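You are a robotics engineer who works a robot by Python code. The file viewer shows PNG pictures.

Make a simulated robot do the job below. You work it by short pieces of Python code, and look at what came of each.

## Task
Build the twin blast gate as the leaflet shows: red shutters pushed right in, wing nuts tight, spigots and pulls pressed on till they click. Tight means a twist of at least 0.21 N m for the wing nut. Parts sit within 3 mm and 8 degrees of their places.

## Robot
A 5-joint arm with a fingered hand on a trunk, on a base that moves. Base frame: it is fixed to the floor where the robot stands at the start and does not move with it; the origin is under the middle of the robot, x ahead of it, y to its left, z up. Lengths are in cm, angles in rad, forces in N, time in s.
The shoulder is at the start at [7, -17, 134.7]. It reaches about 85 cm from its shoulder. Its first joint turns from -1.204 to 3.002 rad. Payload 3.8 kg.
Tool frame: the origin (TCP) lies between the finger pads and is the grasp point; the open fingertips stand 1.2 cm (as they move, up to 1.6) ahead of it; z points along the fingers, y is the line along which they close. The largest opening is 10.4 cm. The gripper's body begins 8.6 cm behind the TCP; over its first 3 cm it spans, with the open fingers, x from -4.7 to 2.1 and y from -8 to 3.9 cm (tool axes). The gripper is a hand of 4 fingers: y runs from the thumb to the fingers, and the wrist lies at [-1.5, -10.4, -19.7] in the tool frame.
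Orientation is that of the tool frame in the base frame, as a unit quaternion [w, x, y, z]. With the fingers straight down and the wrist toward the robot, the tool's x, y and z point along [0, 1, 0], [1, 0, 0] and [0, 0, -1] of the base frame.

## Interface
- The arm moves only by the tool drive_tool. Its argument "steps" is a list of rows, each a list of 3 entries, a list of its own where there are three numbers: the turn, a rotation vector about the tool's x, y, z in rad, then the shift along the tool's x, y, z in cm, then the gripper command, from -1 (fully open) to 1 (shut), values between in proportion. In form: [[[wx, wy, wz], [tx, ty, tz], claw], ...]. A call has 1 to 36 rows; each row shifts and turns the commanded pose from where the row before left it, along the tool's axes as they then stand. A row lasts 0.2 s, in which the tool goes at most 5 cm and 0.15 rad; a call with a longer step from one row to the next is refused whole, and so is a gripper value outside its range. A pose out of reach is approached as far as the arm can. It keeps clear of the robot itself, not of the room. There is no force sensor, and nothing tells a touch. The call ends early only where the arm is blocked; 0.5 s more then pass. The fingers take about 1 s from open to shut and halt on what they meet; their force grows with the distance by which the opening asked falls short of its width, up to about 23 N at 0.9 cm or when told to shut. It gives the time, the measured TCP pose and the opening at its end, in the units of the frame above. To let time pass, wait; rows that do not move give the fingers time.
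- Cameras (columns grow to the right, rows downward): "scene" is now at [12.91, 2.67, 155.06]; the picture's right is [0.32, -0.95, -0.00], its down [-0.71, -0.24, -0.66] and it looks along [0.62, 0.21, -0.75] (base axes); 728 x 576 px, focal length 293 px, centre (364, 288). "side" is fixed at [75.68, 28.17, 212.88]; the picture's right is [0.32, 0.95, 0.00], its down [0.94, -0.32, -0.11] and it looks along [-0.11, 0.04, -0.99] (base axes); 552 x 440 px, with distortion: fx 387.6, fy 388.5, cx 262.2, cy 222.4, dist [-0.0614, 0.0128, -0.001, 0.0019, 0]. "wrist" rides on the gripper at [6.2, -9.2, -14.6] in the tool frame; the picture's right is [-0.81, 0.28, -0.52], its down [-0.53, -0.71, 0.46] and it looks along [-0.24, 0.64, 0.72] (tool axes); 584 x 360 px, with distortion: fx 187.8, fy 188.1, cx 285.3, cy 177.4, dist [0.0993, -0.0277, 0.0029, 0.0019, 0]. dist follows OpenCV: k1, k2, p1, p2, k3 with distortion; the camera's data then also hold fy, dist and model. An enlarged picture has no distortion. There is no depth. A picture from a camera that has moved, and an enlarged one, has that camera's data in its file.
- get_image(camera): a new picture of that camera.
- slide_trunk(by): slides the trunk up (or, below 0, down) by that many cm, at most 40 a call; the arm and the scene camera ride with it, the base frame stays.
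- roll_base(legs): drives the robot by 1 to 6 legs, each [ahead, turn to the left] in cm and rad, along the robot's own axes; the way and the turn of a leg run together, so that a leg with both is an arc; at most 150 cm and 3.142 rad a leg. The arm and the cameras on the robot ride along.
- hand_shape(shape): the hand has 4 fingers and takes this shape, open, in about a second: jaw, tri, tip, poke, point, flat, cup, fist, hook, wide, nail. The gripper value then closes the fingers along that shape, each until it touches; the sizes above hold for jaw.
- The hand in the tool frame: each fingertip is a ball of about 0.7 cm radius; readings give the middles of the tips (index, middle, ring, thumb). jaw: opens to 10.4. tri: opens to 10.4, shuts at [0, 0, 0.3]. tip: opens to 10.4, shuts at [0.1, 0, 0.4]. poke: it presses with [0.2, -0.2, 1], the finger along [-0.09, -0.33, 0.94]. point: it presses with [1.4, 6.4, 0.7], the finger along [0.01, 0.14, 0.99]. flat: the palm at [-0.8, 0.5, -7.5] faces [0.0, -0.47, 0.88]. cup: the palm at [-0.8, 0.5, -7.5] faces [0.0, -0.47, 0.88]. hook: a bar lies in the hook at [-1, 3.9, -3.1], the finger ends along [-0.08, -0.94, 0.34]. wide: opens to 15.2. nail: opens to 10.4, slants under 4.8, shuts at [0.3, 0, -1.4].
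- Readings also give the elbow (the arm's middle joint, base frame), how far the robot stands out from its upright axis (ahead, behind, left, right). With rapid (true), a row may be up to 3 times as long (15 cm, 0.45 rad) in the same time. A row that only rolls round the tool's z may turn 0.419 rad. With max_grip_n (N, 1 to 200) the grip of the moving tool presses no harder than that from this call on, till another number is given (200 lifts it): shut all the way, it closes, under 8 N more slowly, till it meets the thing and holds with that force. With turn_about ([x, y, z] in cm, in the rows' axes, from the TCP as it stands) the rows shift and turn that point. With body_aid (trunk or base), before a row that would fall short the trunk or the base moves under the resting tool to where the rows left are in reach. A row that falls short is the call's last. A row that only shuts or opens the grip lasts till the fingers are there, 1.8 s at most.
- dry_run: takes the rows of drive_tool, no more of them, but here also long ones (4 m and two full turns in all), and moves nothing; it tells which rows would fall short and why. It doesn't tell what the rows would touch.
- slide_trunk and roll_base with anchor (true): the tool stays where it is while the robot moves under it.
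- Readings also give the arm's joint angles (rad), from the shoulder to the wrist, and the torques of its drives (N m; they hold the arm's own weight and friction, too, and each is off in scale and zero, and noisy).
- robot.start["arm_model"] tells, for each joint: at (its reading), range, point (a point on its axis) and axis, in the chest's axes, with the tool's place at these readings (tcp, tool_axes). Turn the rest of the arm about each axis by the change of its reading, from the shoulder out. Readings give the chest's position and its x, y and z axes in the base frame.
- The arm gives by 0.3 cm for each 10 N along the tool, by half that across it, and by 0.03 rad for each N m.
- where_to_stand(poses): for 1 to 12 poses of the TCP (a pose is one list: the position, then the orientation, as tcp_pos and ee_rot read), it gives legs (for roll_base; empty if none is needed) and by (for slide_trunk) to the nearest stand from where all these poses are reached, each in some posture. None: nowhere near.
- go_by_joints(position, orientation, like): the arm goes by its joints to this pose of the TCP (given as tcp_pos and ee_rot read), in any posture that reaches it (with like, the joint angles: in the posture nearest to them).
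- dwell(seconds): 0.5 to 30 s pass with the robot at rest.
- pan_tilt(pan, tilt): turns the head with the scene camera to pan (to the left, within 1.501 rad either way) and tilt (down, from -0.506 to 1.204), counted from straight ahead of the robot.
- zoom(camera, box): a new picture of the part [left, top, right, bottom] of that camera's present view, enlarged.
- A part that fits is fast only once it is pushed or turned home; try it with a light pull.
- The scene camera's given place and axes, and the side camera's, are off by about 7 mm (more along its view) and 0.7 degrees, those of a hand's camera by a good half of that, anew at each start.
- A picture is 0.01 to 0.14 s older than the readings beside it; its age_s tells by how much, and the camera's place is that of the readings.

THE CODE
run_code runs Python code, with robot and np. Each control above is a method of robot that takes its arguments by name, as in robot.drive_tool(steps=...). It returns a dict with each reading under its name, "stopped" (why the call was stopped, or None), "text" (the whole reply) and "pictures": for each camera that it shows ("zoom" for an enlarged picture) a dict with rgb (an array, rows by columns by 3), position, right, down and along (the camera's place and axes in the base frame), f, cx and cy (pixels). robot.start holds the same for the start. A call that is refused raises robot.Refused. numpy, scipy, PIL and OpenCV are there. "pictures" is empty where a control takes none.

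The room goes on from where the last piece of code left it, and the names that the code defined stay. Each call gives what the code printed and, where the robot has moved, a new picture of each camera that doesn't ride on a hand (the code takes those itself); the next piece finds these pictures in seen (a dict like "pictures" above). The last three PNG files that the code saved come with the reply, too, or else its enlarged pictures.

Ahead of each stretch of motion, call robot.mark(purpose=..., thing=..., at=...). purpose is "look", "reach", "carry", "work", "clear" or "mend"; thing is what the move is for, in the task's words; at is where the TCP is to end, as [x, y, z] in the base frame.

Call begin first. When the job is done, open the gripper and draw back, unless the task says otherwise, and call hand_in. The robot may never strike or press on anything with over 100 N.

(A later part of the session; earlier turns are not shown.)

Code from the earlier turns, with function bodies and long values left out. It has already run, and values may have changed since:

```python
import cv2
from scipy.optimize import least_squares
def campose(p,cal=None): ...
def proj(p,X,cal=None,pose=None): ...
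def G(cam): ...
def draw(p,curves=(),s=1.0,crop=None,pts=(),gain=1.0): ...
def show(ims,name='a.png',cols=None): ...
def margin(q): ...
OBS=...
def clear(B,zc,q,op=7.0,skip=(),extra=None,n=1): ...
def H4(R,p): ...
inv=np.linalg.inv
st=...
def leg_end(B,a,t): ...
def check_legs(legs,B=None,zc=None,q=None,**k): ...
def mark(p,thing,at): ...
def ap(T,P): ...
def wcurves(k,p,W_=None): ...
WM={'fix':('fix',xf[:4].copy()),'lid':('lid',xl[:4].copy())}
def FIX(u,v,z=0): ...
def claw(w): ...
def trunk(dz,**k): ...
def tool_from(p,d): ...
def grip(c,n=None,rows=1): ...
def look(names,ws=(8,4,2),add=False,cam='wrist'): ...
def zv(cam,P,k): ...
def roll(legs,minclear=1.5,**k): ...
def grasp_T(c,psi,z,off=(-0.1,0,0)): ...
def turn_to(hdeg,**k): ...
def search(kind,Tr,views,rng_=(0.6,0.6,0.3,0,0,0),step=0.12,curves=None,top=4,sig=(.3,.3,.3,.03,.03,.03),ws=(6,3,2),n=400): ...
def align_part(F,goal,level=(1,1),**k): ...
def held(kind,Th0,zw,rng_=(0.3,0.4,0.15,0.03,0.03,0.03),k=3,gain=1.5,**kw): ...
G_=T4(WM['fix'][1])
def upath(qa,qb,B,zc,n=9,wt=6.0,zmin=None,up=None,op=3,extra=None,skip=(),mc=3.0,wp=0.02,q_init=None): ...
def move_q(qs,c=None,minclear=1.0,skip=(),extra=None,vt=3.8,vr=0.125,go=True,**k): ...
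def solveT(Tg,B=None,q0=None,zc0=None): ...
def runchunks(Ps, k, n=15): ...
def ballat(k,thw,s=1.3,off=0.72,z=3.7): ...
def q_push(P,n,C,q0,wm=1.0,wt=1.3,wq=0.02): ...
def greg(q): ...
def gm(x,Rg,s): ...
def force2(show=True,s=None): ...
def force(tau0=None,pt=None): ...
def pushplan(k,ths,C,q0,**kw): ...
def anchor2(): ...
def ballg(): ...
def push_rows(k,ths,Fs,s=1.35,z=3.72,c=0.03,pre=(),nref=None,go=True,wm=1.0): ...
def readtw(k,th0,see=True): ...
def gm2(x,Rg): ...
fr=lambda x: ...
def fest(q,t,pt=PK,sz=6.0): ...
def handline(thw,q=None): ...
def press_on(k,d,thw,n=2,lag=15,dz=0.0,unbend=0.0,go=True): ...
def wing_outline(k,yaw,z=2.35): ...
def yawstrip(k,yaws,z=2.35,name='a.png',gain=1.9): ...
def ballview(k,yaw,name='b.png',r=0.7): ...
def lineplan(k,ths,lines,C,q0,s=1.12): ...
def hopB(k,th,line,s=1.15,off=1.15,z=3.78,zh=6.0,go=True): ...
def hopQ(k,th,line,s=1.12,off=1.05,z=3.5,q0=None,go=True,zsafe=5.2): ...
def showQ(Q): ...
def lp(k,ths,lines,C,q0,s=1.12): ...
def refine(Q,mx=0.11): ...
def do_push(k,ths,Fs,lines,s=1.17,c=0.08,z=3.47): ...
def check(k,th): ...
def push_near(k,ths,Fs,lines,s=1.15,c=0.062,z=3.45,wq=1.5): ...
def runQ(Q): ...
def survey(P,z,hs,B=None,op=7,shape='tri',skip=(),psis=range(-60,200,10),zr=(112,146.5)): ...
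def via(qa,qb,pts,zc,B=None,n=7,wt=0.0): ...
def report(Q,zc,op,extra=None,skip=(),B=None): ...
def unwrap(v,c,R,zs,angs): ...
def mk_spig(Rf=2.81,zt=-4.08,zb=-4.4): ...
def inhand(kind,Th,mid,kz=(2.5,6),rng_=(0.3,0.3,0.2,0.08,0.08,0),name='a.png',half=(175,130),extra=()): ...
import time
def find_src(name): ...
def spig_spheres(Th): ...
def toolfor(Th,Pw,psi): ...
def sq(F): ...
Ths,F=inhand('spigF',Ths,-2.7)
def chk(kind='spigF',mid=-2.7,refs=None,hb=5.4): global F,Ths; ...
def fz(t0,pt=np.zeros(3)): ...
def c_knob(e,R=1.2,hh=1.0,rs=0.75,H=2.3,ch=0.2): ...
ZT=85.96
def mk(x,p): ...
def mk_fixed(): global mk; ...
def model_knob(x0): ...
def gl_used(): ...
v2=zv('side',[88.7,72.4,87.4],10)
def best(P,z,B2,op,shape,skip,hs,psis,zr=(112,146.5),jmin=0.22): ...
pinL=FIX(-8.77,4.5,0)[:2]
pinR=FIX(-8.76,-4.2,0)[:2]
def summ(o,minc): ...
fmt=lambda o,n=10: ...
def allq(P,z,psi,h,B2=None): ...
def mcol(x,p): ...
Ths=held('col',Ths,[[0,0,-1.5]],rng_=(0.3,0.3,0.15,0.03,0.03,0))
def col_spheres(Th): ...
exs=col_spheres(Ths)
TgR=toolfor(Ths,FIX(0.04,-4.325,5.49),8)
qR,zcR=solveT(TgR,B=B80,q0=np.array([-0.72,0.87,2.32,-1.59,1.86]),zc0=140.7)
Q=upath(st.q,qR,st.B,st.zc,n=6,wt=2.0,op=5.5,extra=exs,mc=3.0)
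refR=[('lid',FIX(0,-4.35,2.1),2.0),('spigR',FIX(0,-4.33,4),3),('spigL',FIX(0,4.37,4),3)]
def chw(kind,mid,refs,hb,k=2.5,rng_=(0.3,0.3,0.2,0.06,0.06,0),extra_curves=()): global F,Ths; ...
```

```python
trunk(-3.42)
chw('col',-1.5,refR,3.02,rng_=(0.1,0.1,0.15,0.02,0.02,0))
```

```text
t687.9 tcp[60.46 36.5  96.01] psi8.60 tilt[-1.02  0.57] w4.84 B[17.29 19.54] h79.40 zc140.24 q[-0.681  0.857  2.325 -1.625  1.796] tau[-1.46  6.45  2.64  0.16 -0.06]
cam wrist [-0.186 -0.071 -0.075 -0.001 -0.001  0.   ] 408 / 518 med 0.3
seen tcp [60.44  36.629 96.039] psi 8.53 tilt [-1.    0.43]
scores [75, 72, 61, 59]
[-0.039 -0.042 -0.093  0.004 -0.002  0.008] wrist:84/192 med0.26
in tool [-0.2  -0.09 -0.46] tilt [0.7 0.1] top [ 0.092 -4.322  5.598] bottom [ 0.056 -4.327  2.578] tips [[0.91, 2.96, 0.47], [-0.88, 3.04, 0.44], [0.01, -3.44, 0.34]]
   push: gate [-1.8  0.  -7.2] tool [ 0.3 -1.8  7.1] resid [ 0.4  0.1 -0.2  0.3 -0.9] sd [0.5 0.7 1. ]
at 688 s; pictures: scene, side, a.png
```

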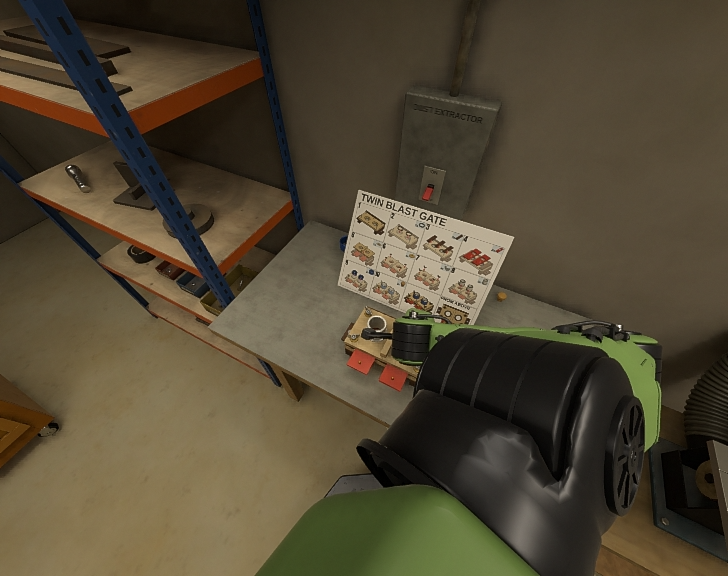

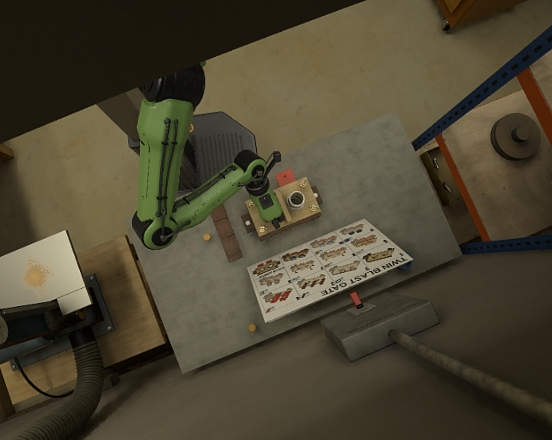

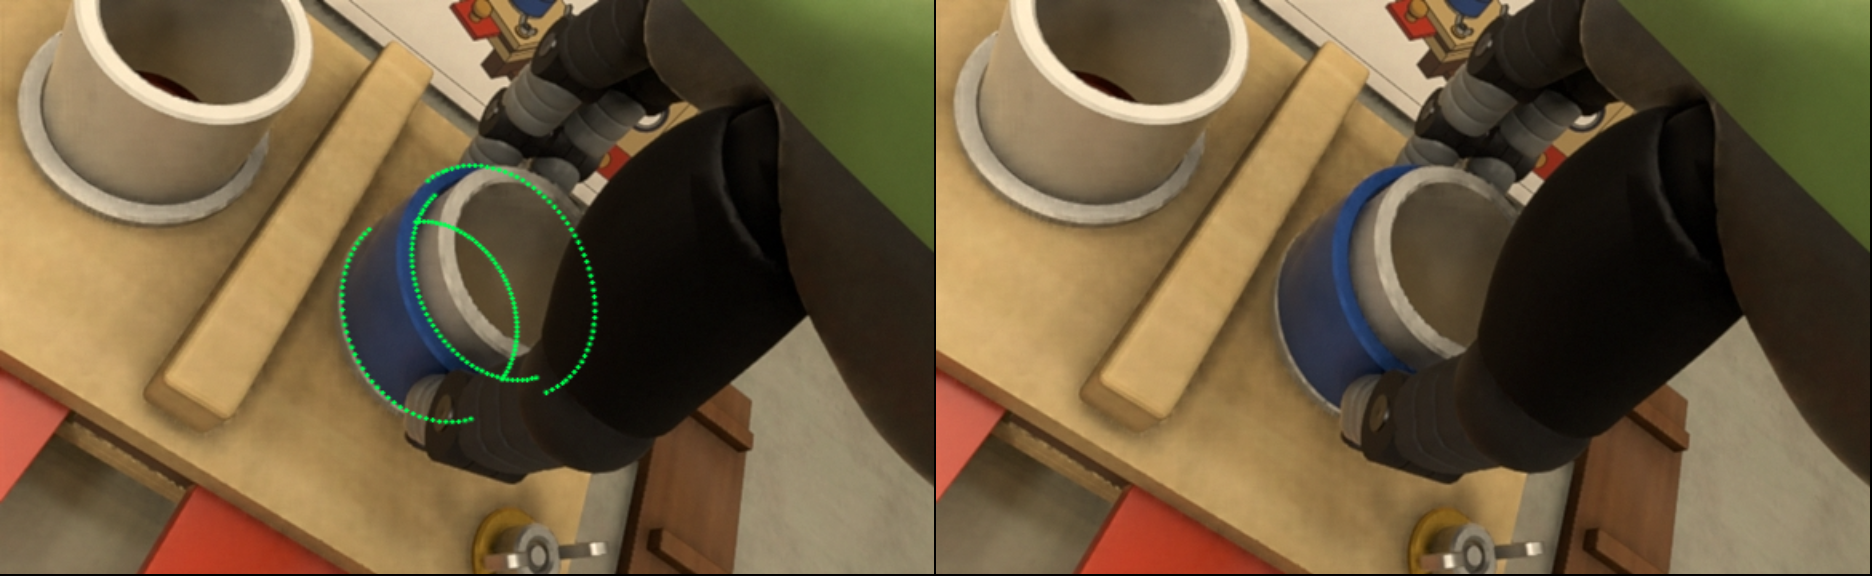

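```python
WM['colR']=('col',np.r_[FIX(0.04,-4.325,5.55),0.0]); OBS['colR']=(FIX(0.04,-4.325,4.0),np.array([2.7,2.7,1.55]),None)
mark('clear','blue collar on the right spigot',st.T[:3,3]+[0,0,6])
grip(claw(6.5),200,rows=2)
trunk(146.3-st.zc)
def hit(p,u,v,z):
    c,R=campose(p)[:2]; 
    f=lambda xy:proj(p,np.r_[xy,z])[0]-[u,v]
    return least_squares(f,[80.,60.]).x
print('foot corner',hit(v2,682-554,335,86.3),'card top corner',hit(v2,940-554,208,112.3),'wall foot',hit(v2,1100-554,310,86),hit(v2,790-554,440,86))
print(OBS['leaf'])
for d,h in [(18,86),(20,86),(22,84),(22,88),(24,84),(26,82),(26,85)]:
    Bn=leg_end(st.B,[d,np.radians(h)-st.h]) if True else None
    for psi in (-60,-70):
        for zc,q,mg in allq([88.7,72.4],88.5,psi,h,Bn[:2]):
            print(d,h,psi,Bn.round(1),zc,q,mg,clear(Bn,zc,q,7.0,('table','col2'),None,n=3),clear(Bn,zc+8,q,7.0,('table','col2'),None,n=2))
```

```text
t689.3 tcp[60.58 36.5  95.87] psi8.51 tilt[-1.23  0.15] w6.47 B[17.33 19.48] h79.40 zc140.31 q[-0.682  0.857  2.32  -1.618  1.798] tau[-0.34 10.16  3.47 -0.13  0.07]
tips [[0.92, 3.93, 0.46], [-0.94, 3.91, 0.37], [-2.46, -0.68, -5.58], [-0.02, -4.13, 0.27]]
t690.6 tcp[ 60.49  36.53 101.76] psi8.51 tilt[-1.23  0.15] w6.48 B[17.44 19.42] h79.40 zc146.12 q[-0.682  0.857  2.321 -1.621  1.798] tau[ 0.16  9.93  4.11 -0.21  0.08]
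foot corner [90.809 66.785] card top corner [86.816 66.682] wall foot [94.535 80.418] [95.241 69.055]
(array([80.575, 45.2  , 99.45 ]), array([15.1, 21. ,  0.3]), array([[ 0.505, -0.064, -0.861],
       [ 0.037,  0.998, -0.055],
       [ 0.863,  0.   ,  0.506]]))
Traceback (most recent call last):
  File "code389", line 12, in <module>
    Bn=leg_end(st.B,[d,np.radians(h)-st.h]) if True else None
       ~~~~~~~^^^^^^^^^^^^^^^^^^^^^^^^^^^^^
TypeError: leg_end() missing 1 required positional argument: 't'
at 691 s; pictures: scene, side
```

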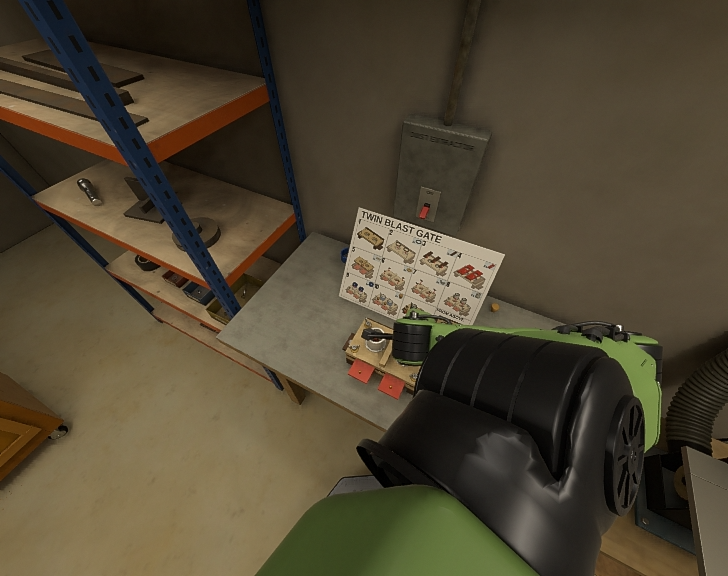

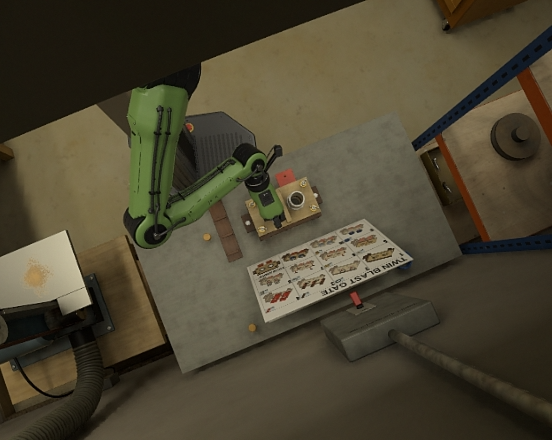

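```python
OBS['foot']=(np.array([82.5,45.3,86.2]),np.array([9.7,21.0,0.3]),None)
for d,h in [(18,88),(20,86),(22,84),(22,88),(24,84),(26,82),(26,85)]:
    Bn=leg_end(st.B,d,np.radians(h)-st.h)
    for psi in (-50,-60,-70):
        for zc,q,mg in allq([88.7,72.4],88.5,psi,h,Bn[:2]):
            print(d,h,psi,Bn.round(1),zc,q,mg,clear(Bn,zc,q,7.0,('table','col2'),None,n=3),[clear(Bn,zc+k,q,7.0,('table','col2','wall'),None,n=1)[0].__round__(1) for k in (4,8,12)])
```

```text
18 88 -50 [19.4 37.3  1.5] 131.0 [ 0.63  0.82  0.6  -1.59  1.79] 0.42 [(1.3, 'foot'), (1.5, 'wall'), (5.5, 'leaf')] [4.8, 3.8, 2.7]
18 88 -60 [19.4 37.3  1.5] 122.1 [ 0.72  0.89  0.73 -1.88  1.84] 0.13 [(1.1, 'foot'), (2.3, 'wall'), (4.4, 'leaf')] [4.8, 4.2, 3.3]
20 86 -50 [20.  39.2  1.5] 134.1 [ 0.58  0.77  0.62 -1.55  1.82] 0.46 [(1.5, 'foot'), (1.8, 'wall'), (5.9, 'leaf')] [5.0, 4.0, 3.0]
20 86 -60 [20.  39.2  1.5] 129.3 [ 0.66  0.81  0.64 -1.73  1.9 ] 0.28 [(1.2, 'foot'), (2.3, 'wall'), (5.3, 'leaf')] [4.9, 4.2, 3.2]
22 84 -50 [20.6 41.2  1.5] 136.3 [ 0.53  0.73  0.66 -1.53  1.85] 0.47 [(1.5, 'foot'), (1.8, 'wall'), (5.9, 'leaf')] [4.8, 4.1, 3.2]
22 84 -60 [20.6 41.2  1.5] 132.9 [ 0.61  0.76  0.64 -1.67  1.93] 0.34 [(1.3, 'foot'), (2.2, 'wall'), (5.7, 'leaf')] [4.9, 4.3, 3.3]
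22 84 -70 [20.6 41.2  1.5] 128.3 [ 0.7   0.79  0.64 -1.83  2.02] 0.18 [(0.5, 'wall'), (1.2, 'foot'), (5.3, 'leaf')] [4.8, 4.8, 3.5]
22 88 -50 [19.9 41.3  1.5] 139.1 [ 0.59  0.77  0.37 -1.33  1.85] 0.34 [(1.5, 'foot'), (1.6, 'wall'), (5.9, 'leaf')] [4.9, 3.9, 2.9]
22 88 -60 [19.9 41.3  1.5] 135.7 [ 0.67  0.8   0.36 -1.47  1.94] 0.32 [(1.5, 'foot'), (2.1, 'wall'), (6.7, 'leaf')] [5.1, 4.4, 3.5]
22 88 -70 [19.9 41.3  1.5] 131.6 [ 0.75  0.83  0.36 -1.62  2.02] 0.33 [(0.5, 'wall'), (1.3, 'foot'), (7.1, 'leaf')] [4.9, 4.9, 3.5]
24 84 -50 [20.9 43.2  1.5] 140.1 [ 0.5   0.71  0.57 -1.42  1.88] 0.53 [(1.5, 'foot'), (1.8, 'wall'), (6.0, 'leaf')] [4.9, 4.1, 3.1]
24 84 -60 [20.9 43.2  1.5] 137.5 [ 0.59  0.73  0.52 -1.53  1.97] 0.48 [(1.7, 'foot'), (2.3, 'wall'), (6.8, 'leaf')] [5.2, 4.5, 3.6]
24 84 -70 [20.9 43.2  1.5] 134.4 [ 0.68  0.75  0.46 -1.64  2.06] 0.37 [(0.6, 'wall'), (1.1, 'foot'), (6.7, 'leaf')] [4.7, 4.7, 3.4]
26 82 -50 [21.6 45.1  1.4] 141.6 [ 0.44  0.68  0.64 -1.43  1.89] 0.58 [(1.2, 'foot'), (1.9, 'wall'), (5.9, 'leaf')] [4.7, 3.9, 2.9]
26 82 -60 [21.6 45.1  1.4] 139.7 [ 0.53  0.69  0.56 -1.51  1.99] 0.49 [(1.1, 'foot'), (2.5, 'wall'), (6.6, 'leaf')] [4.6, 4.3, 3.3]
26 82 -70 [21.6 45.1  1.4] 137.3 [ 0.63  0.71  0.48 -1.6   2.08] 0.41 [(0.5, 'wall'), (1.2, 'foot'), (6.8, 'leaf')] [4.9, 4.7, 3.4]
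26 85 -50 [21.  45.2  1.5] 143.5 [ 0.5   0.71  0.41 -1.27  1.89] 0.38 [(1.5, 'wall'), (1.6, 'foot'), (6.0, 'leaf')] [5.0, 4.0, 3.0]
at 691 s; pictures: none, as the robot has not moved
```

```python
mark('reach','far blue collar',[88.7,72.4,88.5])
B_home=st.B.copy()
roll([[22.0,np.radians(85)-st.h]],op=6.5,minclear=1.5)
gsp=[('lid',FIX(0,0,2),5),('fix',FIX(0,0,2),5),'shL','spigL','pull2']
look(gsp,cam='scene')
vc=[zv('scene',[88.7,72.4,87.6],10),zv('side',[88.7,72.4,87.6],10),zv('scene',[88,68,90],3)]
show([draw(v,gain=1.5) for v in vc],cols=3)
```

```text
base clear 3.1 spigL [20.425 41.208  1.484]
t692.7 tcp[ 61.5   62.79 101.66] psi14.54 tilt[-1.26  0.25] w6.48 B[20.36 41.66] h85.30 zc146.19 q[-0.682  0.857  2.321 -1.621  1.798] tau[ 0.06  9.08  3.36 -0.2   0.04]
cam scene [ 0.013 -0.057  0.004  0.001  0.002  0.001] 49 / 95 med 0.61
at 693 s; pictures: scene, side
```

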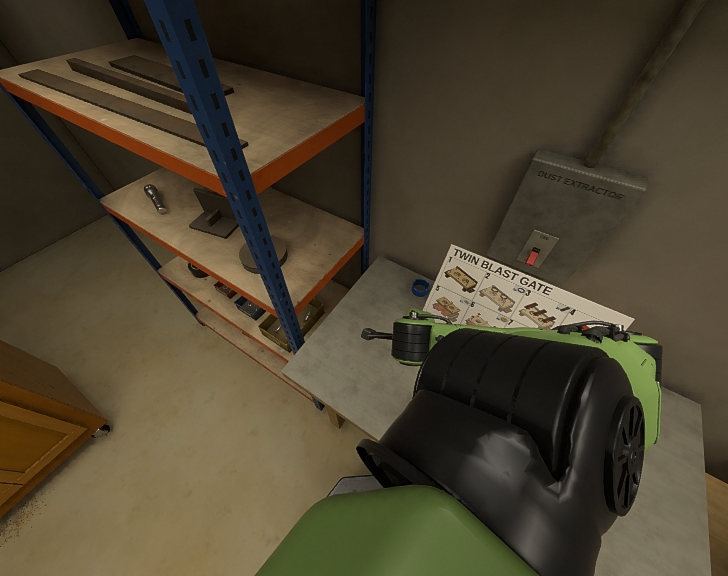

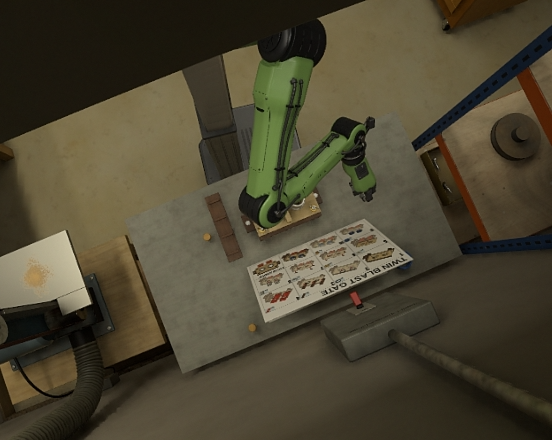

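```python
st.sc=G('scene')
vc=[zv('scene',[88.7,72.4,87.6],10),zv('side',[88.7,72.4,87.6],10)]
Tr=H4(np.eye(3),[88.7,72.4,ZT+3.02])
Tc,C=search('col',Tr,vc,(0.6,0.6,0.02,0,0,0),sig=(1,1,.02,.002,.002,.002)); print(Tc[:3,3])
show([draw(v,c,gain=1.5) for v,c in zip(vc,C)]); show([draw(zv('scene',[88,68,90],3.5),gain=1.5)],'b.png')
WM['col2']=('col',np.r_[Tc[:3,3],0]); OBS['col2']=(np.r_[Tc[:2,3],87.5],np.array([2.6,2.6,1.5]),None)
Tc2=grasp_T(Tc[:2,3],np.radians(-55),88.52,off=(-0.1,-0.15,0))
qc,zcc=solveT(Tc2,q0=np.array([0.6,0.76,0.6,-1.55,1.88]),zc0=136); print(qc,zcc,clear(st.B,zcc,qc,7.0,('table','col2'),None,n=4))
Q=upath(st.q,qc,st.B,st.zc,n=9,wt=0.5,op=7.0,mc=3.5,zmin=95)
```

```text
scores [189, 189, 189, 189]
[-0.018 -0.004  0.022 -0.001  0.     0.   ] scene:170/192 med0.37 side:54/192 med1.00
[88.438 72.535 88.817]
[ 0.58   0.747  0.529 -1.499  1.903] 136.93234399650467 [(1.5, 'foot'), (2.1, 'wall'), (6.4, 'leaf'), (10.5, 'shelf')]
[ 65.  66. 100.] psi 7 tilt 1 (8.1, 'leaf') | [67. 68. 98.] psi 1 tilt 2 (5.0, 'leaf') | [70. 71. 97.] psi -4 tilt 3 (3.5, 'leaf') | [73. 73. 96.] psi -11 tilt 3 (3.7, 'leaf') | [76. 74. 96.] psi -18 tilt 2 (3.5, 'leaf') | [79. 75. 95.] psi -25 tilt 2 (3.7, 'leaf') | [82. 75. 95.] psi -32 tilt 2 (4.1, 'leaf') | [84. 74. 96.] psi -40 tilt 1 (4.6, 'leaf') | [87. 74. 97.] psi -47 tilt 1 (3.6, 'wall') | [89. 72. 98.] psi -55 tilt 0 (2.1, 'wall') |
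at 693 s; pictures: a.png, b.png
```

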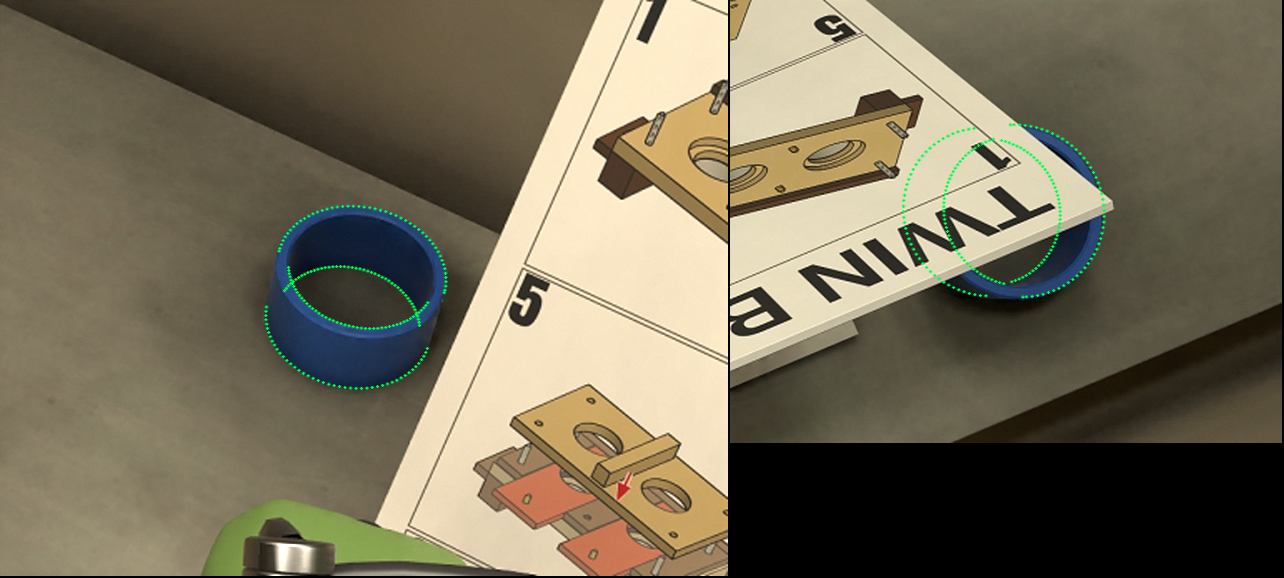

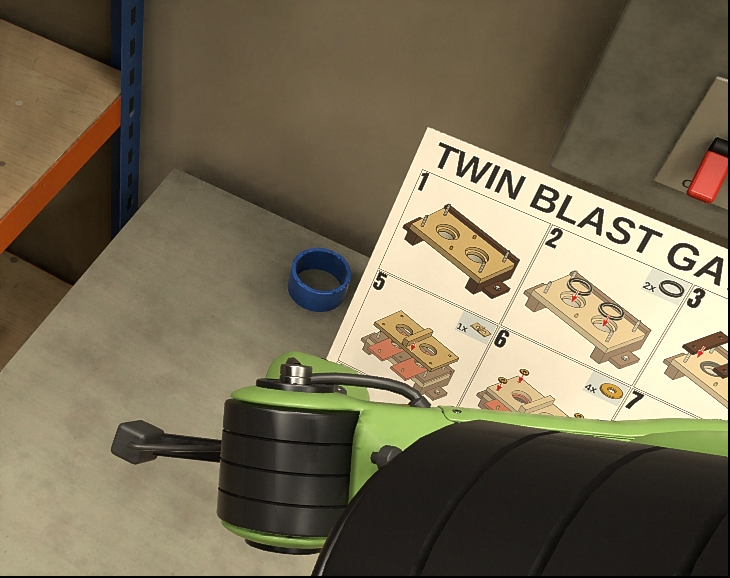

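```python
move_q(Q,claw(6.8),op=7.0,vt=2.4)
print(st.q-qc, clear(st.B,st.zc-5,st.q,7.0,('table','col2'),None,n=3))
trunk(zcc+3.2-st.zc)
st.wr=G('wrist'); st.Tv=tool_from(st.wr,np.zeros(6))
v=zv('wrist',[88.5,72.5,87.6],3)
Tw_,C=search('col',H4(np.eye(3),[88.5,72.5,ZT+3.02]),[v],(0.5,0.5,0.2,0,0,0),sig=(1,1,.3,.003,.003,.003)); print(Tw_[:3,3],'in tool',ap(inv(st.Tv),Tw_[:3,3]),st.Tv[:3,3])
show([draw(v,C[0],gain=1.5),draw(st.wr,gain=1.5)])
```

```text
rows 17 off 0.04 share 0.4 clear 2.1 wall
t696.5 tcp[88.7  72.37 97.68] psi-54.98 tilt[-0.07 -0.14] w6.74 B[20.27 41.47] h85.30 zc146.01 q[ 0.585  0.747  0.527 -1.501  1.901] tau[ 8.22 15.61  3.98 -0.19  0.04]
[ 0.005 -0.    -0.002 -0.002 -0.002] [(2.2, 'wall'), (5.2, 'leaf'), (5.2, 'foot')]
t697.8 tcp[88.43 72.49 91.99] psi-54.83 tilt[-0.07 -0.14] w6.74 B[20.18 41.43] h85.30 zc140.21 q[ 0.579  0.747  0.536 -1.506  1.902] tau[ 8.16 14.92  3.   -0.03  0.09]
scores [142, 142, 142, 142]
[-0.003  0.005  0.009  0.    -0.001 -0.   ] wrist:158/192 med0.24
[88.425 72.468 89.105] in tool [-0.174 -0.088  2.993] [88.622 72.505 92.097]
at 698 s; pictures: scene, side, a.png
```

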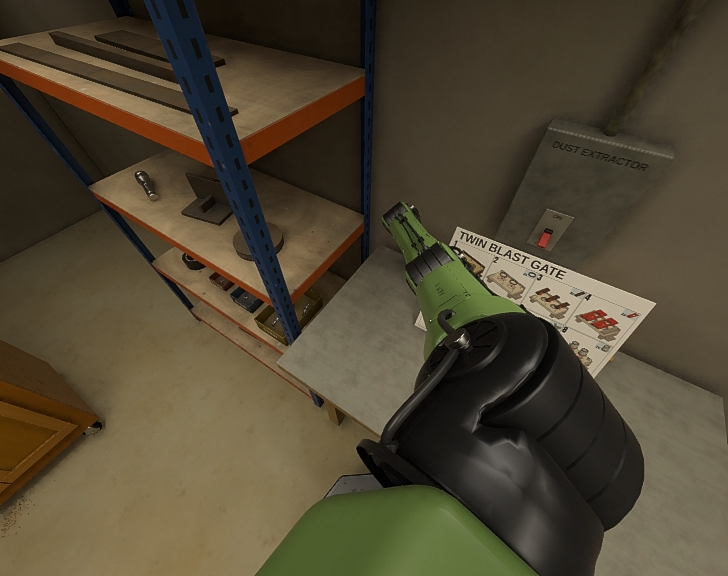

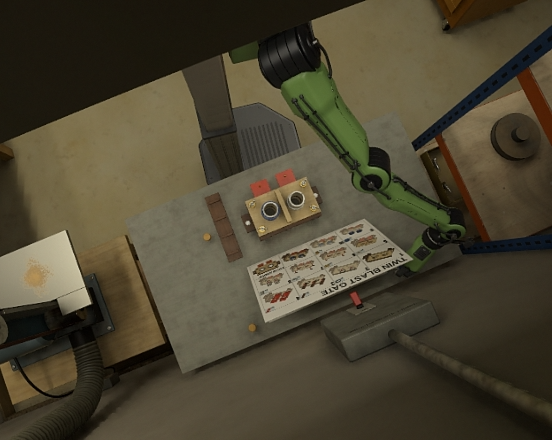

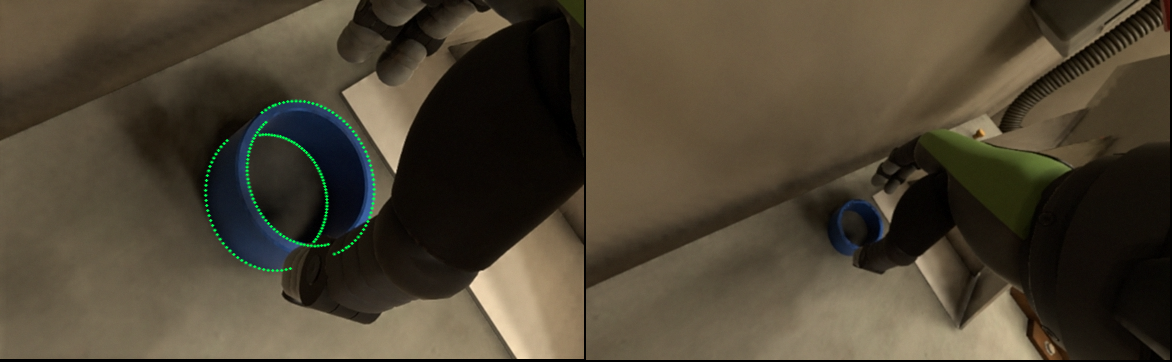

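```python
trunk(-3.45)
grip(1,10,rows=4)
Ths=held('col',H4(np.diag([1,-1,-1.]),[-0.12,-0.15,-0.46]),[[0,0,-1.5]],rng_=(0.3,0.3,0.15,0.03,0.03,0))
OBS.pop('col2',None); exs=col_spheres(Ths)
TgL=toolfor(Ths,FIX(0.04,4.37,5.55),1)
for d,h in [(-22,85.3),(-22,83),(-21,84),(-23,86),(-20,82),(-22,88)]:
    Bn=leg_end(st.B,d,np.radians(h)-st.h)
    try:
        q_,zc_=solveT(TgL,B=Bn,q0=np.array([-0.43,0.7,2.17,-1.79,1.79]),zc0=141.4); print(d,h,Bn.round(1),q_,round(zc_,1),round(float(margin(q_)),2),clear(Bn,zc_,q_,6.5,('table','fix','spigL'),None,n=3))
    except Exception as e: print(d,h,'none')
```

```text
t698.8 tcp[88.59 72.38 88.43] psi-54.83 tilt[-0.07 -0.14] w6.74 B[20.32 41.5 ] h85.30 zc136.76 q[ 0.581  0.749  0.534 -1.506  1.899] tau[ 7.84 14.7   3.13 -0.04  0.16]
t700.7 tcp[88.5  72.39 88.44] psi-54.83 tilt[-0.07 -0.14] w4.86 B[20.37 41.54] h85.30 zc136.76 q[ 0.581  0.747  0.534 -1.504  1.901] tau[ 8.25 15.25  3.76 -0.13  0.07]
tips [[0.93, 3.08, 0.36], [-0.89, 3.17, 0.44], [-2.56, -0.69, -6.2], [-0.06, -3.33, 0.37]]
scores [105, 104, 104, 98]
[-0.    -0.009 -0.013  0.     0.002  0.003] wrist:125/192 med0.34
in tool [-0.164 -0.045 -0.586] world tilt [-0.3 -1. ] vs guess [  0.6  -0.8 -14.3]
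-22 85.3 [18.6 19.6  1.5] [-0.392  0.697  2.252 -1.884  1.739] 138.9 0.12 [(1.2, 'nutBL'), (1.5, 'nutFL'), (2.0, 'handle')]
-22 83 [18.1 19.7  1.4] [-0.327  0.685  2.284 -1.941  1.664] 137.0 0.07 [(1.2, 'nutBL'), (1.5, 'nutFL'), (2.0, 'handle')]
-21 84 [18.4 20.6  1.5] [-0.399  0.701  2.279 -1.891  1.727] 138.4 0.12 [(1.2, 'nutBL'), (1.5, 'nutFL'), (2.0, 'handle')]
-23 86 [18.6 18.6  1.5] [-0.369  0.69   2.234 -1.89   1.733] 138.9 0.12 [(1.2, 'nutBL'), (1.5, 'nutFL'), (2.0, 'handle')]
-20 82 [18.2 21.7  1.4] [-0.386  0.701  2.314 -1.916  1.691] 137.3 0.09 [(1.2, 'nutBL'), (1.5, 'nutFL'), (2.0, 'handle')]
-22 88 [19.1 19.6  1.5] [-0.459  0.708  2.218 -1.826  1.821] 140.8 0.18 [(1.2, 'nutBL'), (1.5, 'nutFL'), (2.0, 'handle')]
at 701 s; pictures: scene, side, a.png
```

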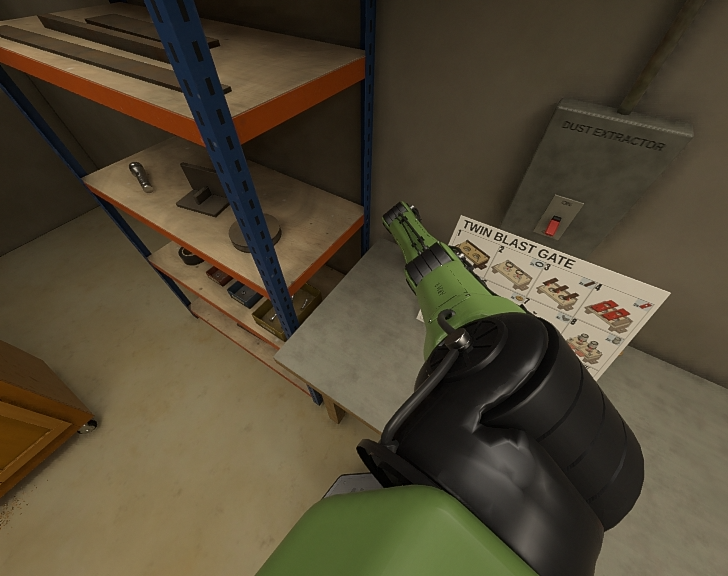

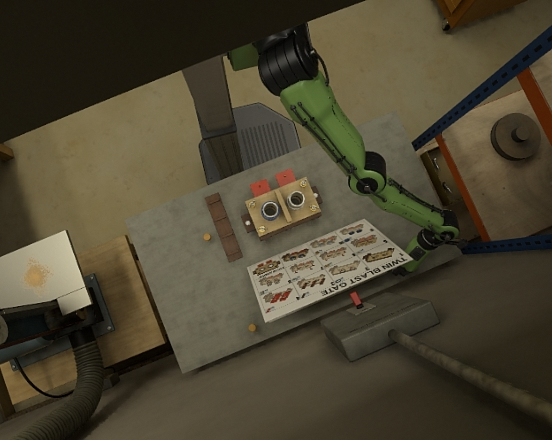

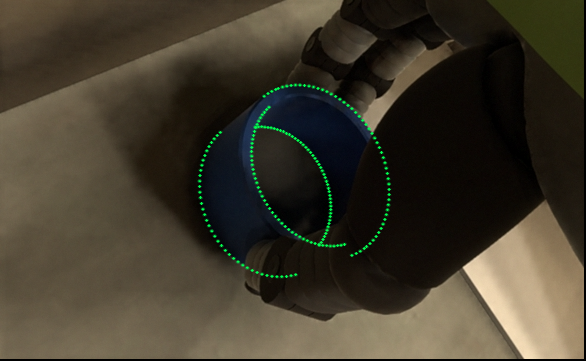

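```python
OBS['colL']=(FIX(0.04,4.37,4.0),np.array([2.7,2.7,1.55]),None)
P1=WM['pull1'][1][:2]; P2=WM['pull2'][1][:2]
def bestB(*a,**k): return [r for r in best(*a,**k) if r[5]<1.5]
t_=time.time()
for B2 in [(17.4,19.6),(15,19.6),(13,19.6),(15,25),(13,25),(15,14),(18,12)]:
    print(B2)
    print('  L   ',summ(bestB(FIX(0.04,4.37,0)[:2],95.9,B2,6.5,'tri',('spigL','colL'),range(50,120,5),range(-20,30,10)),0.8))
    print('  pinL',summ(bestB(pinL,94.0,B2,3.6,'tri',('pinL','shL'),range(50,120,5),range(-90,200,10)),0.8))
    print('  pinR',summ(bestB(pinR,94.0,B2,3.6,'tri',('pinR','shR'),range(40,120,5),range(-90,200,10)),0.8))
    print('  pull1',summ(bestB(P1,88.3,B2,3.6,'tri',('pull1',),range(30,120,5),range(-90,200,10)),0.8))
    print('  pull2',summ(bestB(P2,88.3,B2,3.6,'tri',('pull2',),range(50,120,5),range(-90,200,10)),0.2))
print(time.time()-t_)
```

```text
(17.4, 19.6)
  L    h80B:10..10 h85B:0..10
  pinL h55B:60..60 h80B:60..60 h85B:80..100 h90B:90..100 h105B:0..0 h110B:10..10
  pinR h45B:50..50 h55B:50..50 h75B:80..80
  pull1 h30B:10..10 h35B:10..10 h40B:10..20 h45B:30..60 h50B:40..60 h55B:60..60 h60B:-60..-30 h65B:-50..-30 h70B:-40..-40
  pull2 h75B:30..60 h80B:30..80 h85B:20..70 h90B:20..40 h95B:20..20
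(15, 19.6)
  L    h75B:10..10 h80B:0..10 h85B:-10..10
  pinL h50B:60..60 h65B:50..50 h70B:50..50 h75B:50..50 h80B:50..50 h85B:70..100 h90B:100..100 h100B:-10..10 h105B:10..10 h110B:10..10
  pinR h40B:50..50 h65B:50..50 h75B:80..80 h100B:-10..-10
  pull1 h30B:10..10 h35B:0..10 h40B:0..10 h45B:-10..50 h50B:-30..60 h55B:-50..60 h60B:-50..70 h65B:-40..-30 h70B:-30..-30 h75B:-30..-30
  pull2 h80B:30..70 h85B:20..60 h90B:20..40 h95B:20..20
(13, 19.6)
  L    h75B:10..10 h80B:0..10
  pinL h60B:50..50 h65B:50..50 h70B:50..50 h75B:50..50 h80B:40..50 h85B:50..100 h95B:0..20 h100B:10..20
  pinR h70B:50..80 h75B:80..90 h90B:-10..-10 h95B:-10..-10
  pull1 h30B:0..10 h35B:0..10 h40B:-10..10 h45B:-20..50 h50B:-40..60 h55B:-70..60 h60B:-50..70 h65B:-30..-20 h70B:-30..-30
  pull2 h80B:30..50 h85B:30..50 h90B:20..30 h95B:20..20
(15, 25)
  L    h70B:10..10 h75B:0..10 h80B:-10..10
  pinL h55B:50..50 h60B:50..50 h65B:50..50 h70B:50..50 h80B:80..90 h100B:-10..-10 h105B:0..0
  pinR h70B:80..80
  pull1 h30B:-10..0 h35B:-10..0 h40B:-30..50 h45B:-40..60 h50B:-70..60 h55B:-50..-30 h60B:-40..-30
  pull2 h75B:30..60 h80B:20..50 h85B:20..40 h90B:20..30
(13, 25)
  L    h70B:10..10 h75B:0..10
  pinL h70B:50..50 h75B:50..80 h80B:80..90 h95B:-10..0 h100B:0..0
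  pinR h65B:80..80 h70B:80..80
  pull1 h30B:-20..0 h35B:-30..0 h40B:-40..40 h45B:-50..60 h50B:-60..60 h55B:-50..-20 h60B:-30..-30 h65B:-30..-30
  pull2 h75B:30..40 h80B:30..50 h85B:20..30 h90B:20..20
(15, 14)
  L    h80B:10..10 h85B:0..10
  pinL h70B:50..50 h75B:50..50 h80B:50..50 h85B:40..50 h90B:30..90 h95B:20..110 h100B:0..40 h105B:20..30
  pinR h60B:50..50 h65B:50..50 h70B:50..50 h75B:50..50 h80B:80..90 h85B:90..90 h100B:0..0 h105B:0..0
  pull1 h35B:10..10 h40B:10..20 h45B:10..20 h50B:10..50 h55B:0..70 h60B:-30..70 h65B:-50..70 h70B:-40..-20 h75B:-30..-20
  pull2 h80B:40..50 h85B:30..70 h90B:30..60 h95B:30..40 h100B:20..30
(18, 12)
  L    h90B:10..10
  pinL h55B:70..70 h70B:60..60 h75B:60..60 h80B:60..60 h85B:50..60 h90B:50..60 h95B:50..100 h100B:20..110 h105B:10..40 h110B:20..30 h115B:30..30
  pinR h85B:80..100 h90B:100..100 h105B:-10..0 h110B:0..0
  pull1 h35B:20..20 h40B:20..20 h45B:20..20 h50B:30..50 h55B:40..70 h60B:50..70 h65B:70..70 h70B:-50..-20 h75B:-40..-20 h80B:-30..-30 h85B:-30..-30
  pull2 h80B:40..60 h85B:30..80 h90B:30..80 h95B:20..70 h100B:20..30 h105B:20..20
12.274449110031128
at 701 s; pictures: none, as the robot has not moved
```

```python
t_=time.time(); res_=[]
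def opts(P,z,B2,h,op,skip,psis,minc):
    o=[r for r in best(P,z,B2,op,'tri',skip,[h],psis,zr=(115,145.5)) if r[5]<1.4 and r[0]>=minc]; return sorted((r[3],r[4]) for r in o)
for bx in (13,15,17):
  for by in (8,11,14):
    for h in (78,82,86,90):
        B2=(bx,by)
        oL=opts(FIX(0.04,4.37,0)[:2],95.9,B2,h,6.5,('spigL','colL'),range(-15,25,5),0.8)
        if not oL: continue
        o1=opts(P1,88.3,B2,h,3.6,('pull1',),range(-60,80,5),0.8)
        oa=opts(pinL,94.0,B2,h,3.6,('pinL','shL'),range(-20,120,10),0.8); ob=opts(pinR,94.0,B2,h,3.6,('pinR','shR'),range(-20,120,10),0.8)
        o2=opts(P2,88.3,B2,h,3.6,('pull2',),range(20,100,10),0.2)
        rg=lambda o:(f"{o[0][0]}..{o[-1][0]}({len(o)})z{o[0][1]}" if o else '-')
        cb=clear(np.r_[B2,np.radians(h)],140,np.array([-0.45,0.7,2.2,-1.8,1.8]),5,tuple(k for k in OBS if k not in('legR','sander')))
        print(B2,h,'L',rg(oL),'pull1',rg(o1),'pull2',rg(o2),'pinL',rg(oa),'pinR',rg(ob),round(cb[0],1),cb[1])
print(time.time()-t_)
```

```text
(13, 8) 82 L 10..10(1)z134 pull1 -15..-10(2)z143 pull2 - pinL 40..50(2)z135 pinR 50..50(1)z144 4.9 legR
(13, 8) 86 L 0..10(3)z138 pull1 -15..-15(1)z144 pull2 - pinL 30..40(2)z133 pinR 20..80(3)z135 4.9 legR
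(13, 8) 90 L -10..0(3)z143 pull1 - pull2 40..60(3)z132 pinL 30..40(2)z137 pinR 10..100(6)z137 4.9 legR
(13, 11) 82 L 5..10(2)z136 pull1 -15..-15(1)z142 pull2 - pinL 40..50(2)z137 pinR 50..80(2)z141 5.6 legR
(13, 11) 86 L -5..10(4)z140 pull1 - pull2 40..60(3)z132 pinL 30..40(2)z135 pinR 80..100(3)z143 5.6 legR
(13, 14) 78 L 10..10(1)z136 pull1 -20..-20(1)z143 pull2 - pinL 40..50(2)z135 pinR 50..80(2)z140 6.5 legR
(13, 14) 82 L 0..10(3)z139 pull1 - pull2 40..50(2)z131 pinL 30..50(3)z133 pinR 80..100(3)z143 6.5 legR
(13, 14) 86 L -10..0(3)z143 pull1 - pull2 30..60(4)z133 pinL 30..50(3)z136 pinR - 6.5 legR
(15, 8) 86 L 10..10(1)z138 pull1 -20..-15(2)z144 pull2 40..60(3)z133 pinL 40..50(2)z135 pinR 50..80(2)z140 2.9 legR
(15, 8) 90 L 0..10(3)z141 pull1 - pull2 40..70(4)z135 pinL 30..50(3)z134 pinR 50..100(4)z138 2.9 legR
(15, 11) 86 L 5..10(2)z140 pull1 -20..-20(1)z143 pull2 40..70(4)z134 pinL 40..50(2)z136 pinR 80..100(3)z142 3.7 legR
(15, 11) 90 L -10..0(3)z143 pull1 - pull2 30..60(4)z136 pinL 30..50(3)z135 pinR - 3.7 legR
(15, 14) 82 L 10..10(1)z138 pull1 -25..-25(1)z144 pull2 40..60(3)z134 pinL 50..50(1)z140 pinR 80..90(2)z141 4.6 legR
(15, 14) 86 L 0..10(3)z141 pull1 - pull2 30..70(5)z136 pinL 40..50(2)z136 pinR - 4.6 legR
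(17, 8) 90 L 5..10(2)z139 pull1 -20..-20(1)z143 pull2 30..80(6)z137 pinL 40..50(2)z135 pinR 80..100(3)z141 1.0 legR
(17, 11) 86 L 10..10(1)z138 pull1 -25..-25(1)z143 pull2 30..80(6)z137 pinL 50..50(1)z138 pinR 80..100(3)z140 1.8 legR
(17, 11) 90 L 0..10(3)z141 pull1 - pull2 30..80(6)z139 pinL 40..50(2)z135 pinR 100..100(1)z144 1.8 legR
(17, 14) 86 L 5..10(2)z139 pull1 - pull2 30..80(6)z138 pinL 50..60(2)z138 pinR 90..90(1)z144 2.8 legR
(17, 14) 90 L -5..10(4)z143 pull1 - pull2 30..60(4)z140 pinL 50..60(2)z138 pinR - 2.8 legR
1.559359073638916
at 701 s; pictures: none, as the robot has not moved
```

```python
OBS.pop('colL')
Bg=np.array([15,11,np.radians(86.5)])
def f_(x):
    B=leg_end(leg_end(st.B,x[0],x[1]),x[0],x[2]); return np.r_[B[:2]-Bg[:2],(B[2]-Bg[2])*50]
x=least_squares(f_,[-15.5,-0.2,0.2]).x; legs=[[x[0],x[1]],[x[0],x[2]]]; print(legs)
TgL=toolfor(Ths,FIX(0.04,4.37,5.55),5)
qL,zcL=solveT(TgL,B=Bg,q0=np.array([-0.3,0.7,2.0,-1.8,1.7]),zc0=141); print(qL,zcL,margin(qL))
zt=zcL+6.3
print([clear(st.B,z_,st.q,5.2,('table','foot'),exs) for z_ in (140,143,zt)])
Q=upath(st.q,qL,st.B,zt,n=8,wt=2.0,op=5.3,extra=exs,mc=3.5)
print(check_legs(legs,zc=zt,q=qL,op=5.3,extra=exs))
```

```text
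[[np.float64(-15.531733650278971), np.float64(-0.1945735545331052)], [np.float64(-15.531733650278971), np.float64(0.21548218840935662)]]
[-0.147  0.653  1.972 -1.766  1.541] 140.10469413105034 0.24097731018663282
[(2.3556778702539356, 'wall'), (2.3556778702539356, 'wall'), (2.3556778702539356, 'wall')]
[87. 74. 98.] psi -48 tilt 0 (3.8, 'wall') | [85. 76. 97.] psi -42 tilt 0 (5.3, 'leaf') | [82. 77. 97.] psi -35 tilt 0 (5.8, 'leaf') | [80. 77. 98.] psi -29 tilt 0 (6.0, 'shelf') | [77. 78. 98.] psi -22 tilt 0 (6.3, 'shelf') | [74. 77. 99.] psi -16 tilt 0 (7.1, 'shelf') | [ 72.  77. 100.] psi -9 tilt 0 (8.4, 'shelf') | [ 69.  76. 101.] psi -3 tilt 0 (10.0, 'leaf') | [ 66.  75. 102.] psi 3 tilt 0 (11.7, 'leaf') | 
((2.2137595542173925, 'spigL'), array([15.  , 11.  ,  1.51]))
at 701 s; pictures: none, as the robot has not moved
```

```python
mark('carry','second blue collar over the left spigot',TgL[:3,3])
trunk(zt-st.zc)
Q=upath(st.q,qL,st.B,st.zc,n=8,wt=2.0,op=5.3,extra=exs,mc=3.5)
move_q(Q,1,extra=exs,op=5.3,vt=2.6)
roll(legs,op=5.3,extra=exs,minclear=1.2)
refL=[('lid',FIX(0,4.35,2.1),2.0),('spigL',FIX(0,4.37,4),3),('shL',FIX(-8,4.45,0.8),3)]
chw('col',-1.5,refL,3.02,extra_curves=['spigL'])
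```

```text
t702.4 tcp[88.64 72.42 97.94] psi-54.83 tilt[-0.07 -0.14] w4.82 B[20.35 41.59] h85.30 zc146.43 q[ 0.581  0.747  0.531 -1.501  1.901] tau[ 8.49 16.05  4.02 -0.24  0.  ]
[87. 74. 98.] psi -48 tilt 0 (3.8, 'wall') | [85. 76. 97.] psi -42 tilt 0 (5.4, 'leaf') | [82. 77. 97.] psi -35 tilt 0 (5.8, 'leaf') | [80. 77. 98.] psi -29 tilt 0 (6.0, 'shelf') | [77. 78. 98.] psi -22 tilt 0 (6.3, 'shelf') | [74. 77. 99.] psi -16 tilt 0 (7.1, 'shelf') | [ 72.  77. 100.] psi -9 tilt 0 (8.3, 'shelf') | [ 69.  76. 101.] psi -3 tilt 0 (10.0, 'shelf') | [ 66.  75. 102.] psi 3 tilt 0 (11.8, 'leaf') | 
rows 12 off 0.04 share 0.4 clear 2.8 wall
t705.4 tcp[ 65.97  74.95 102.2 ] psi3.73 tilt[0. 0.] w4.85 B[20.31 41.57] h85.30 zc146.43 q[-0.14   0.653  1.967 -1.768  1.536] tau[ 4.35 10.64  4.28 -0.01  0.02]
base clear 2.3 spigL [14.94 11.03  1.51]
t708.2 tcp[ 59.88  45.42 102.22] psi4.94 tilt[0.32 0.01] w4.85 B[14.99 10.77] h86.66 zc146.38 q[-0.141  0.653  1.967 -1.765  1.541] tau[ 3.82 10.82  4.2   0.08  0.1 ]
cam wrist [-0.062 -0.042  0.132 -0.001 -0.001  0.   ] 355 / 492 med 0.31
seen tcp [ 59.906  45.525 102.269] psi 5.03 tilt [0.23 0.06]
scores [123, 122, 122, 122]
[-0.     0.005  0.005 -0.    -0.    -0.002] wrist:135/192 med0.20
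in tool [-0.18 -0.03 -0.54] tilt [ 0.3 -1.5] top [ 0.191  4.607 11.905] bottom [0.177 4.688 8.887] tips [[0.93, 3.08, 0.36], [-0.89, 3.17, 0.44], [-0.03, -3.19, 0.27]]
   push: gate [-0.3  0.3 -0.6] tool [ 0.3 -0.3  0.6] resid [-0.6  0.   0.2 -0.1  0.7] sd [0.5 0.7 0.8]
at 708 s; pictures: scene, side, a.png
```

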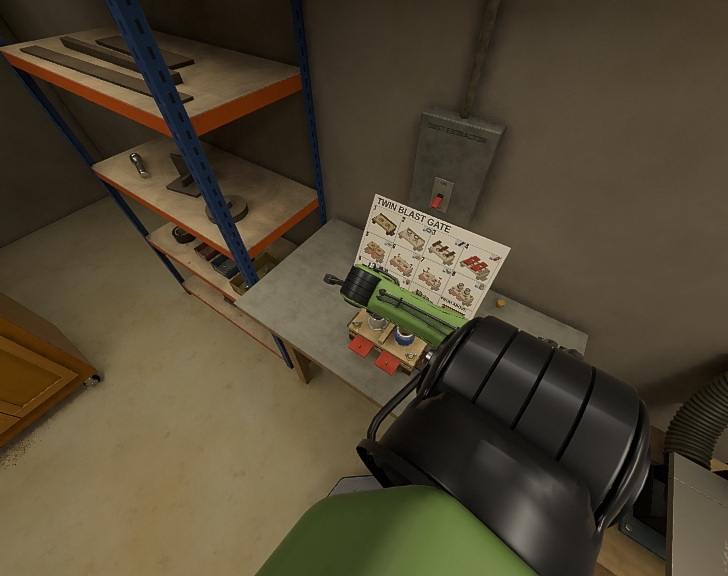

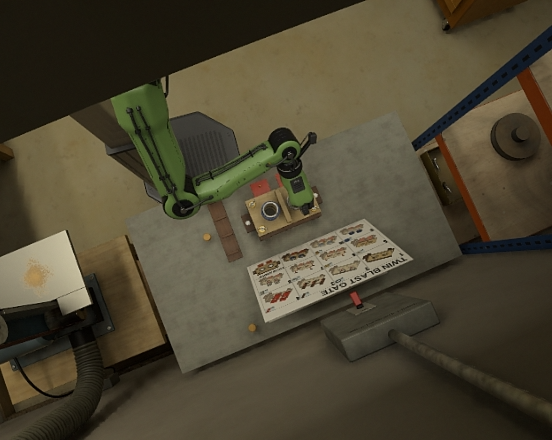

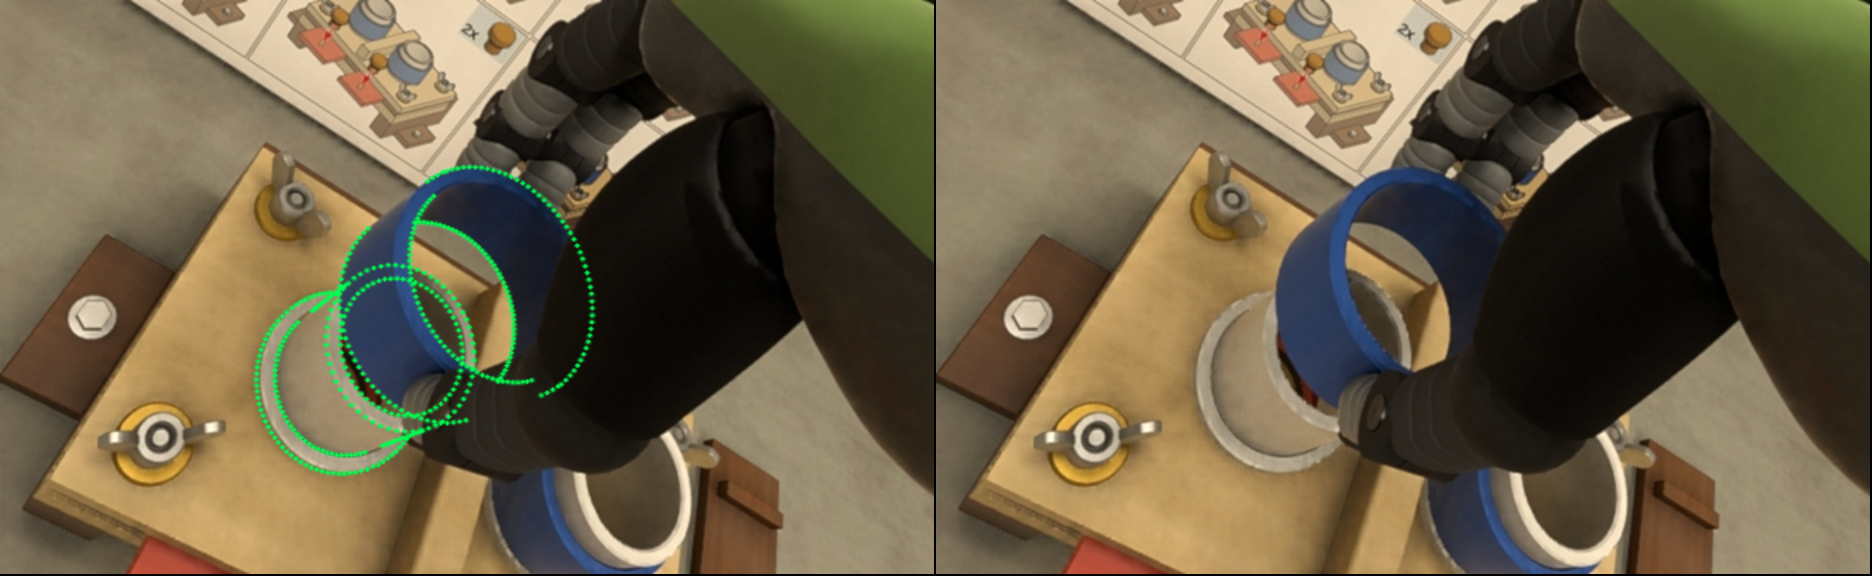

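```python
align_part(sq(F),(0.04,4.37,6.55+3.02+0.3),level=(1,1))
chw('col',-1.5,refL,3.02,extra_curves=['spigL'])
```

```text
dq [ 0.015  0.003  0.021 -0.054 -0.024] trunk -2.97 err (np.float64(0.0), array([0., 0., 0.]))
t709.0 tcp[ 59.63  45.41 103.26] psi5.11 tilt[-1.39  0.18] w4.85 B[15.12 11.08] h86.69 zc146.39 q[-0.126  0.656  1.99  -1.822  1.515] tau[ 4.04 10.63  4.34  0.01  0.01]
t710.0 tcp[ 59.68  45.37 100.32] psi5.11 tilt[-1.39  0.18] w4.85 B[15.04 10.83] h86.69 zc143.45 q[-0.124  0.654  1.988 -1.819  1.515] tau[ 4.05 11.63  3.75  0.17  0.04]
cam wrist [-0.026  0.027  0.016 -0.001 -0.001  0.001] 332 / 453 med 0.28
seen tcp [ 59.699  45.433 100.212] psi 5.11 tilt [-1.3   0.14]
scores [131, 131, 131, 130]
[ 0.002 -0.003 -0.005 -0.     0.001  0.006] wrist:143/192 med0.20
in tool [-0.18 -0.   -0.51] tilt [0.2 0.1] top [0.005 4.536 9.825] bottom [-0.004  4.533  6.805] tips [[0.93, 3.08, 0.36], [-0.89, 3.17, 0.44], [-0.03, -3.19, 0.27]]
   push: gate [ 0.9  0.5 -1.2] tool [0.5 1.  1.2] resid [-0.4  0.4  0.1  0.6 -1.1] sd [0.4 0.8 0.8]
at 710 s; pictures: scene, side, a.png
```

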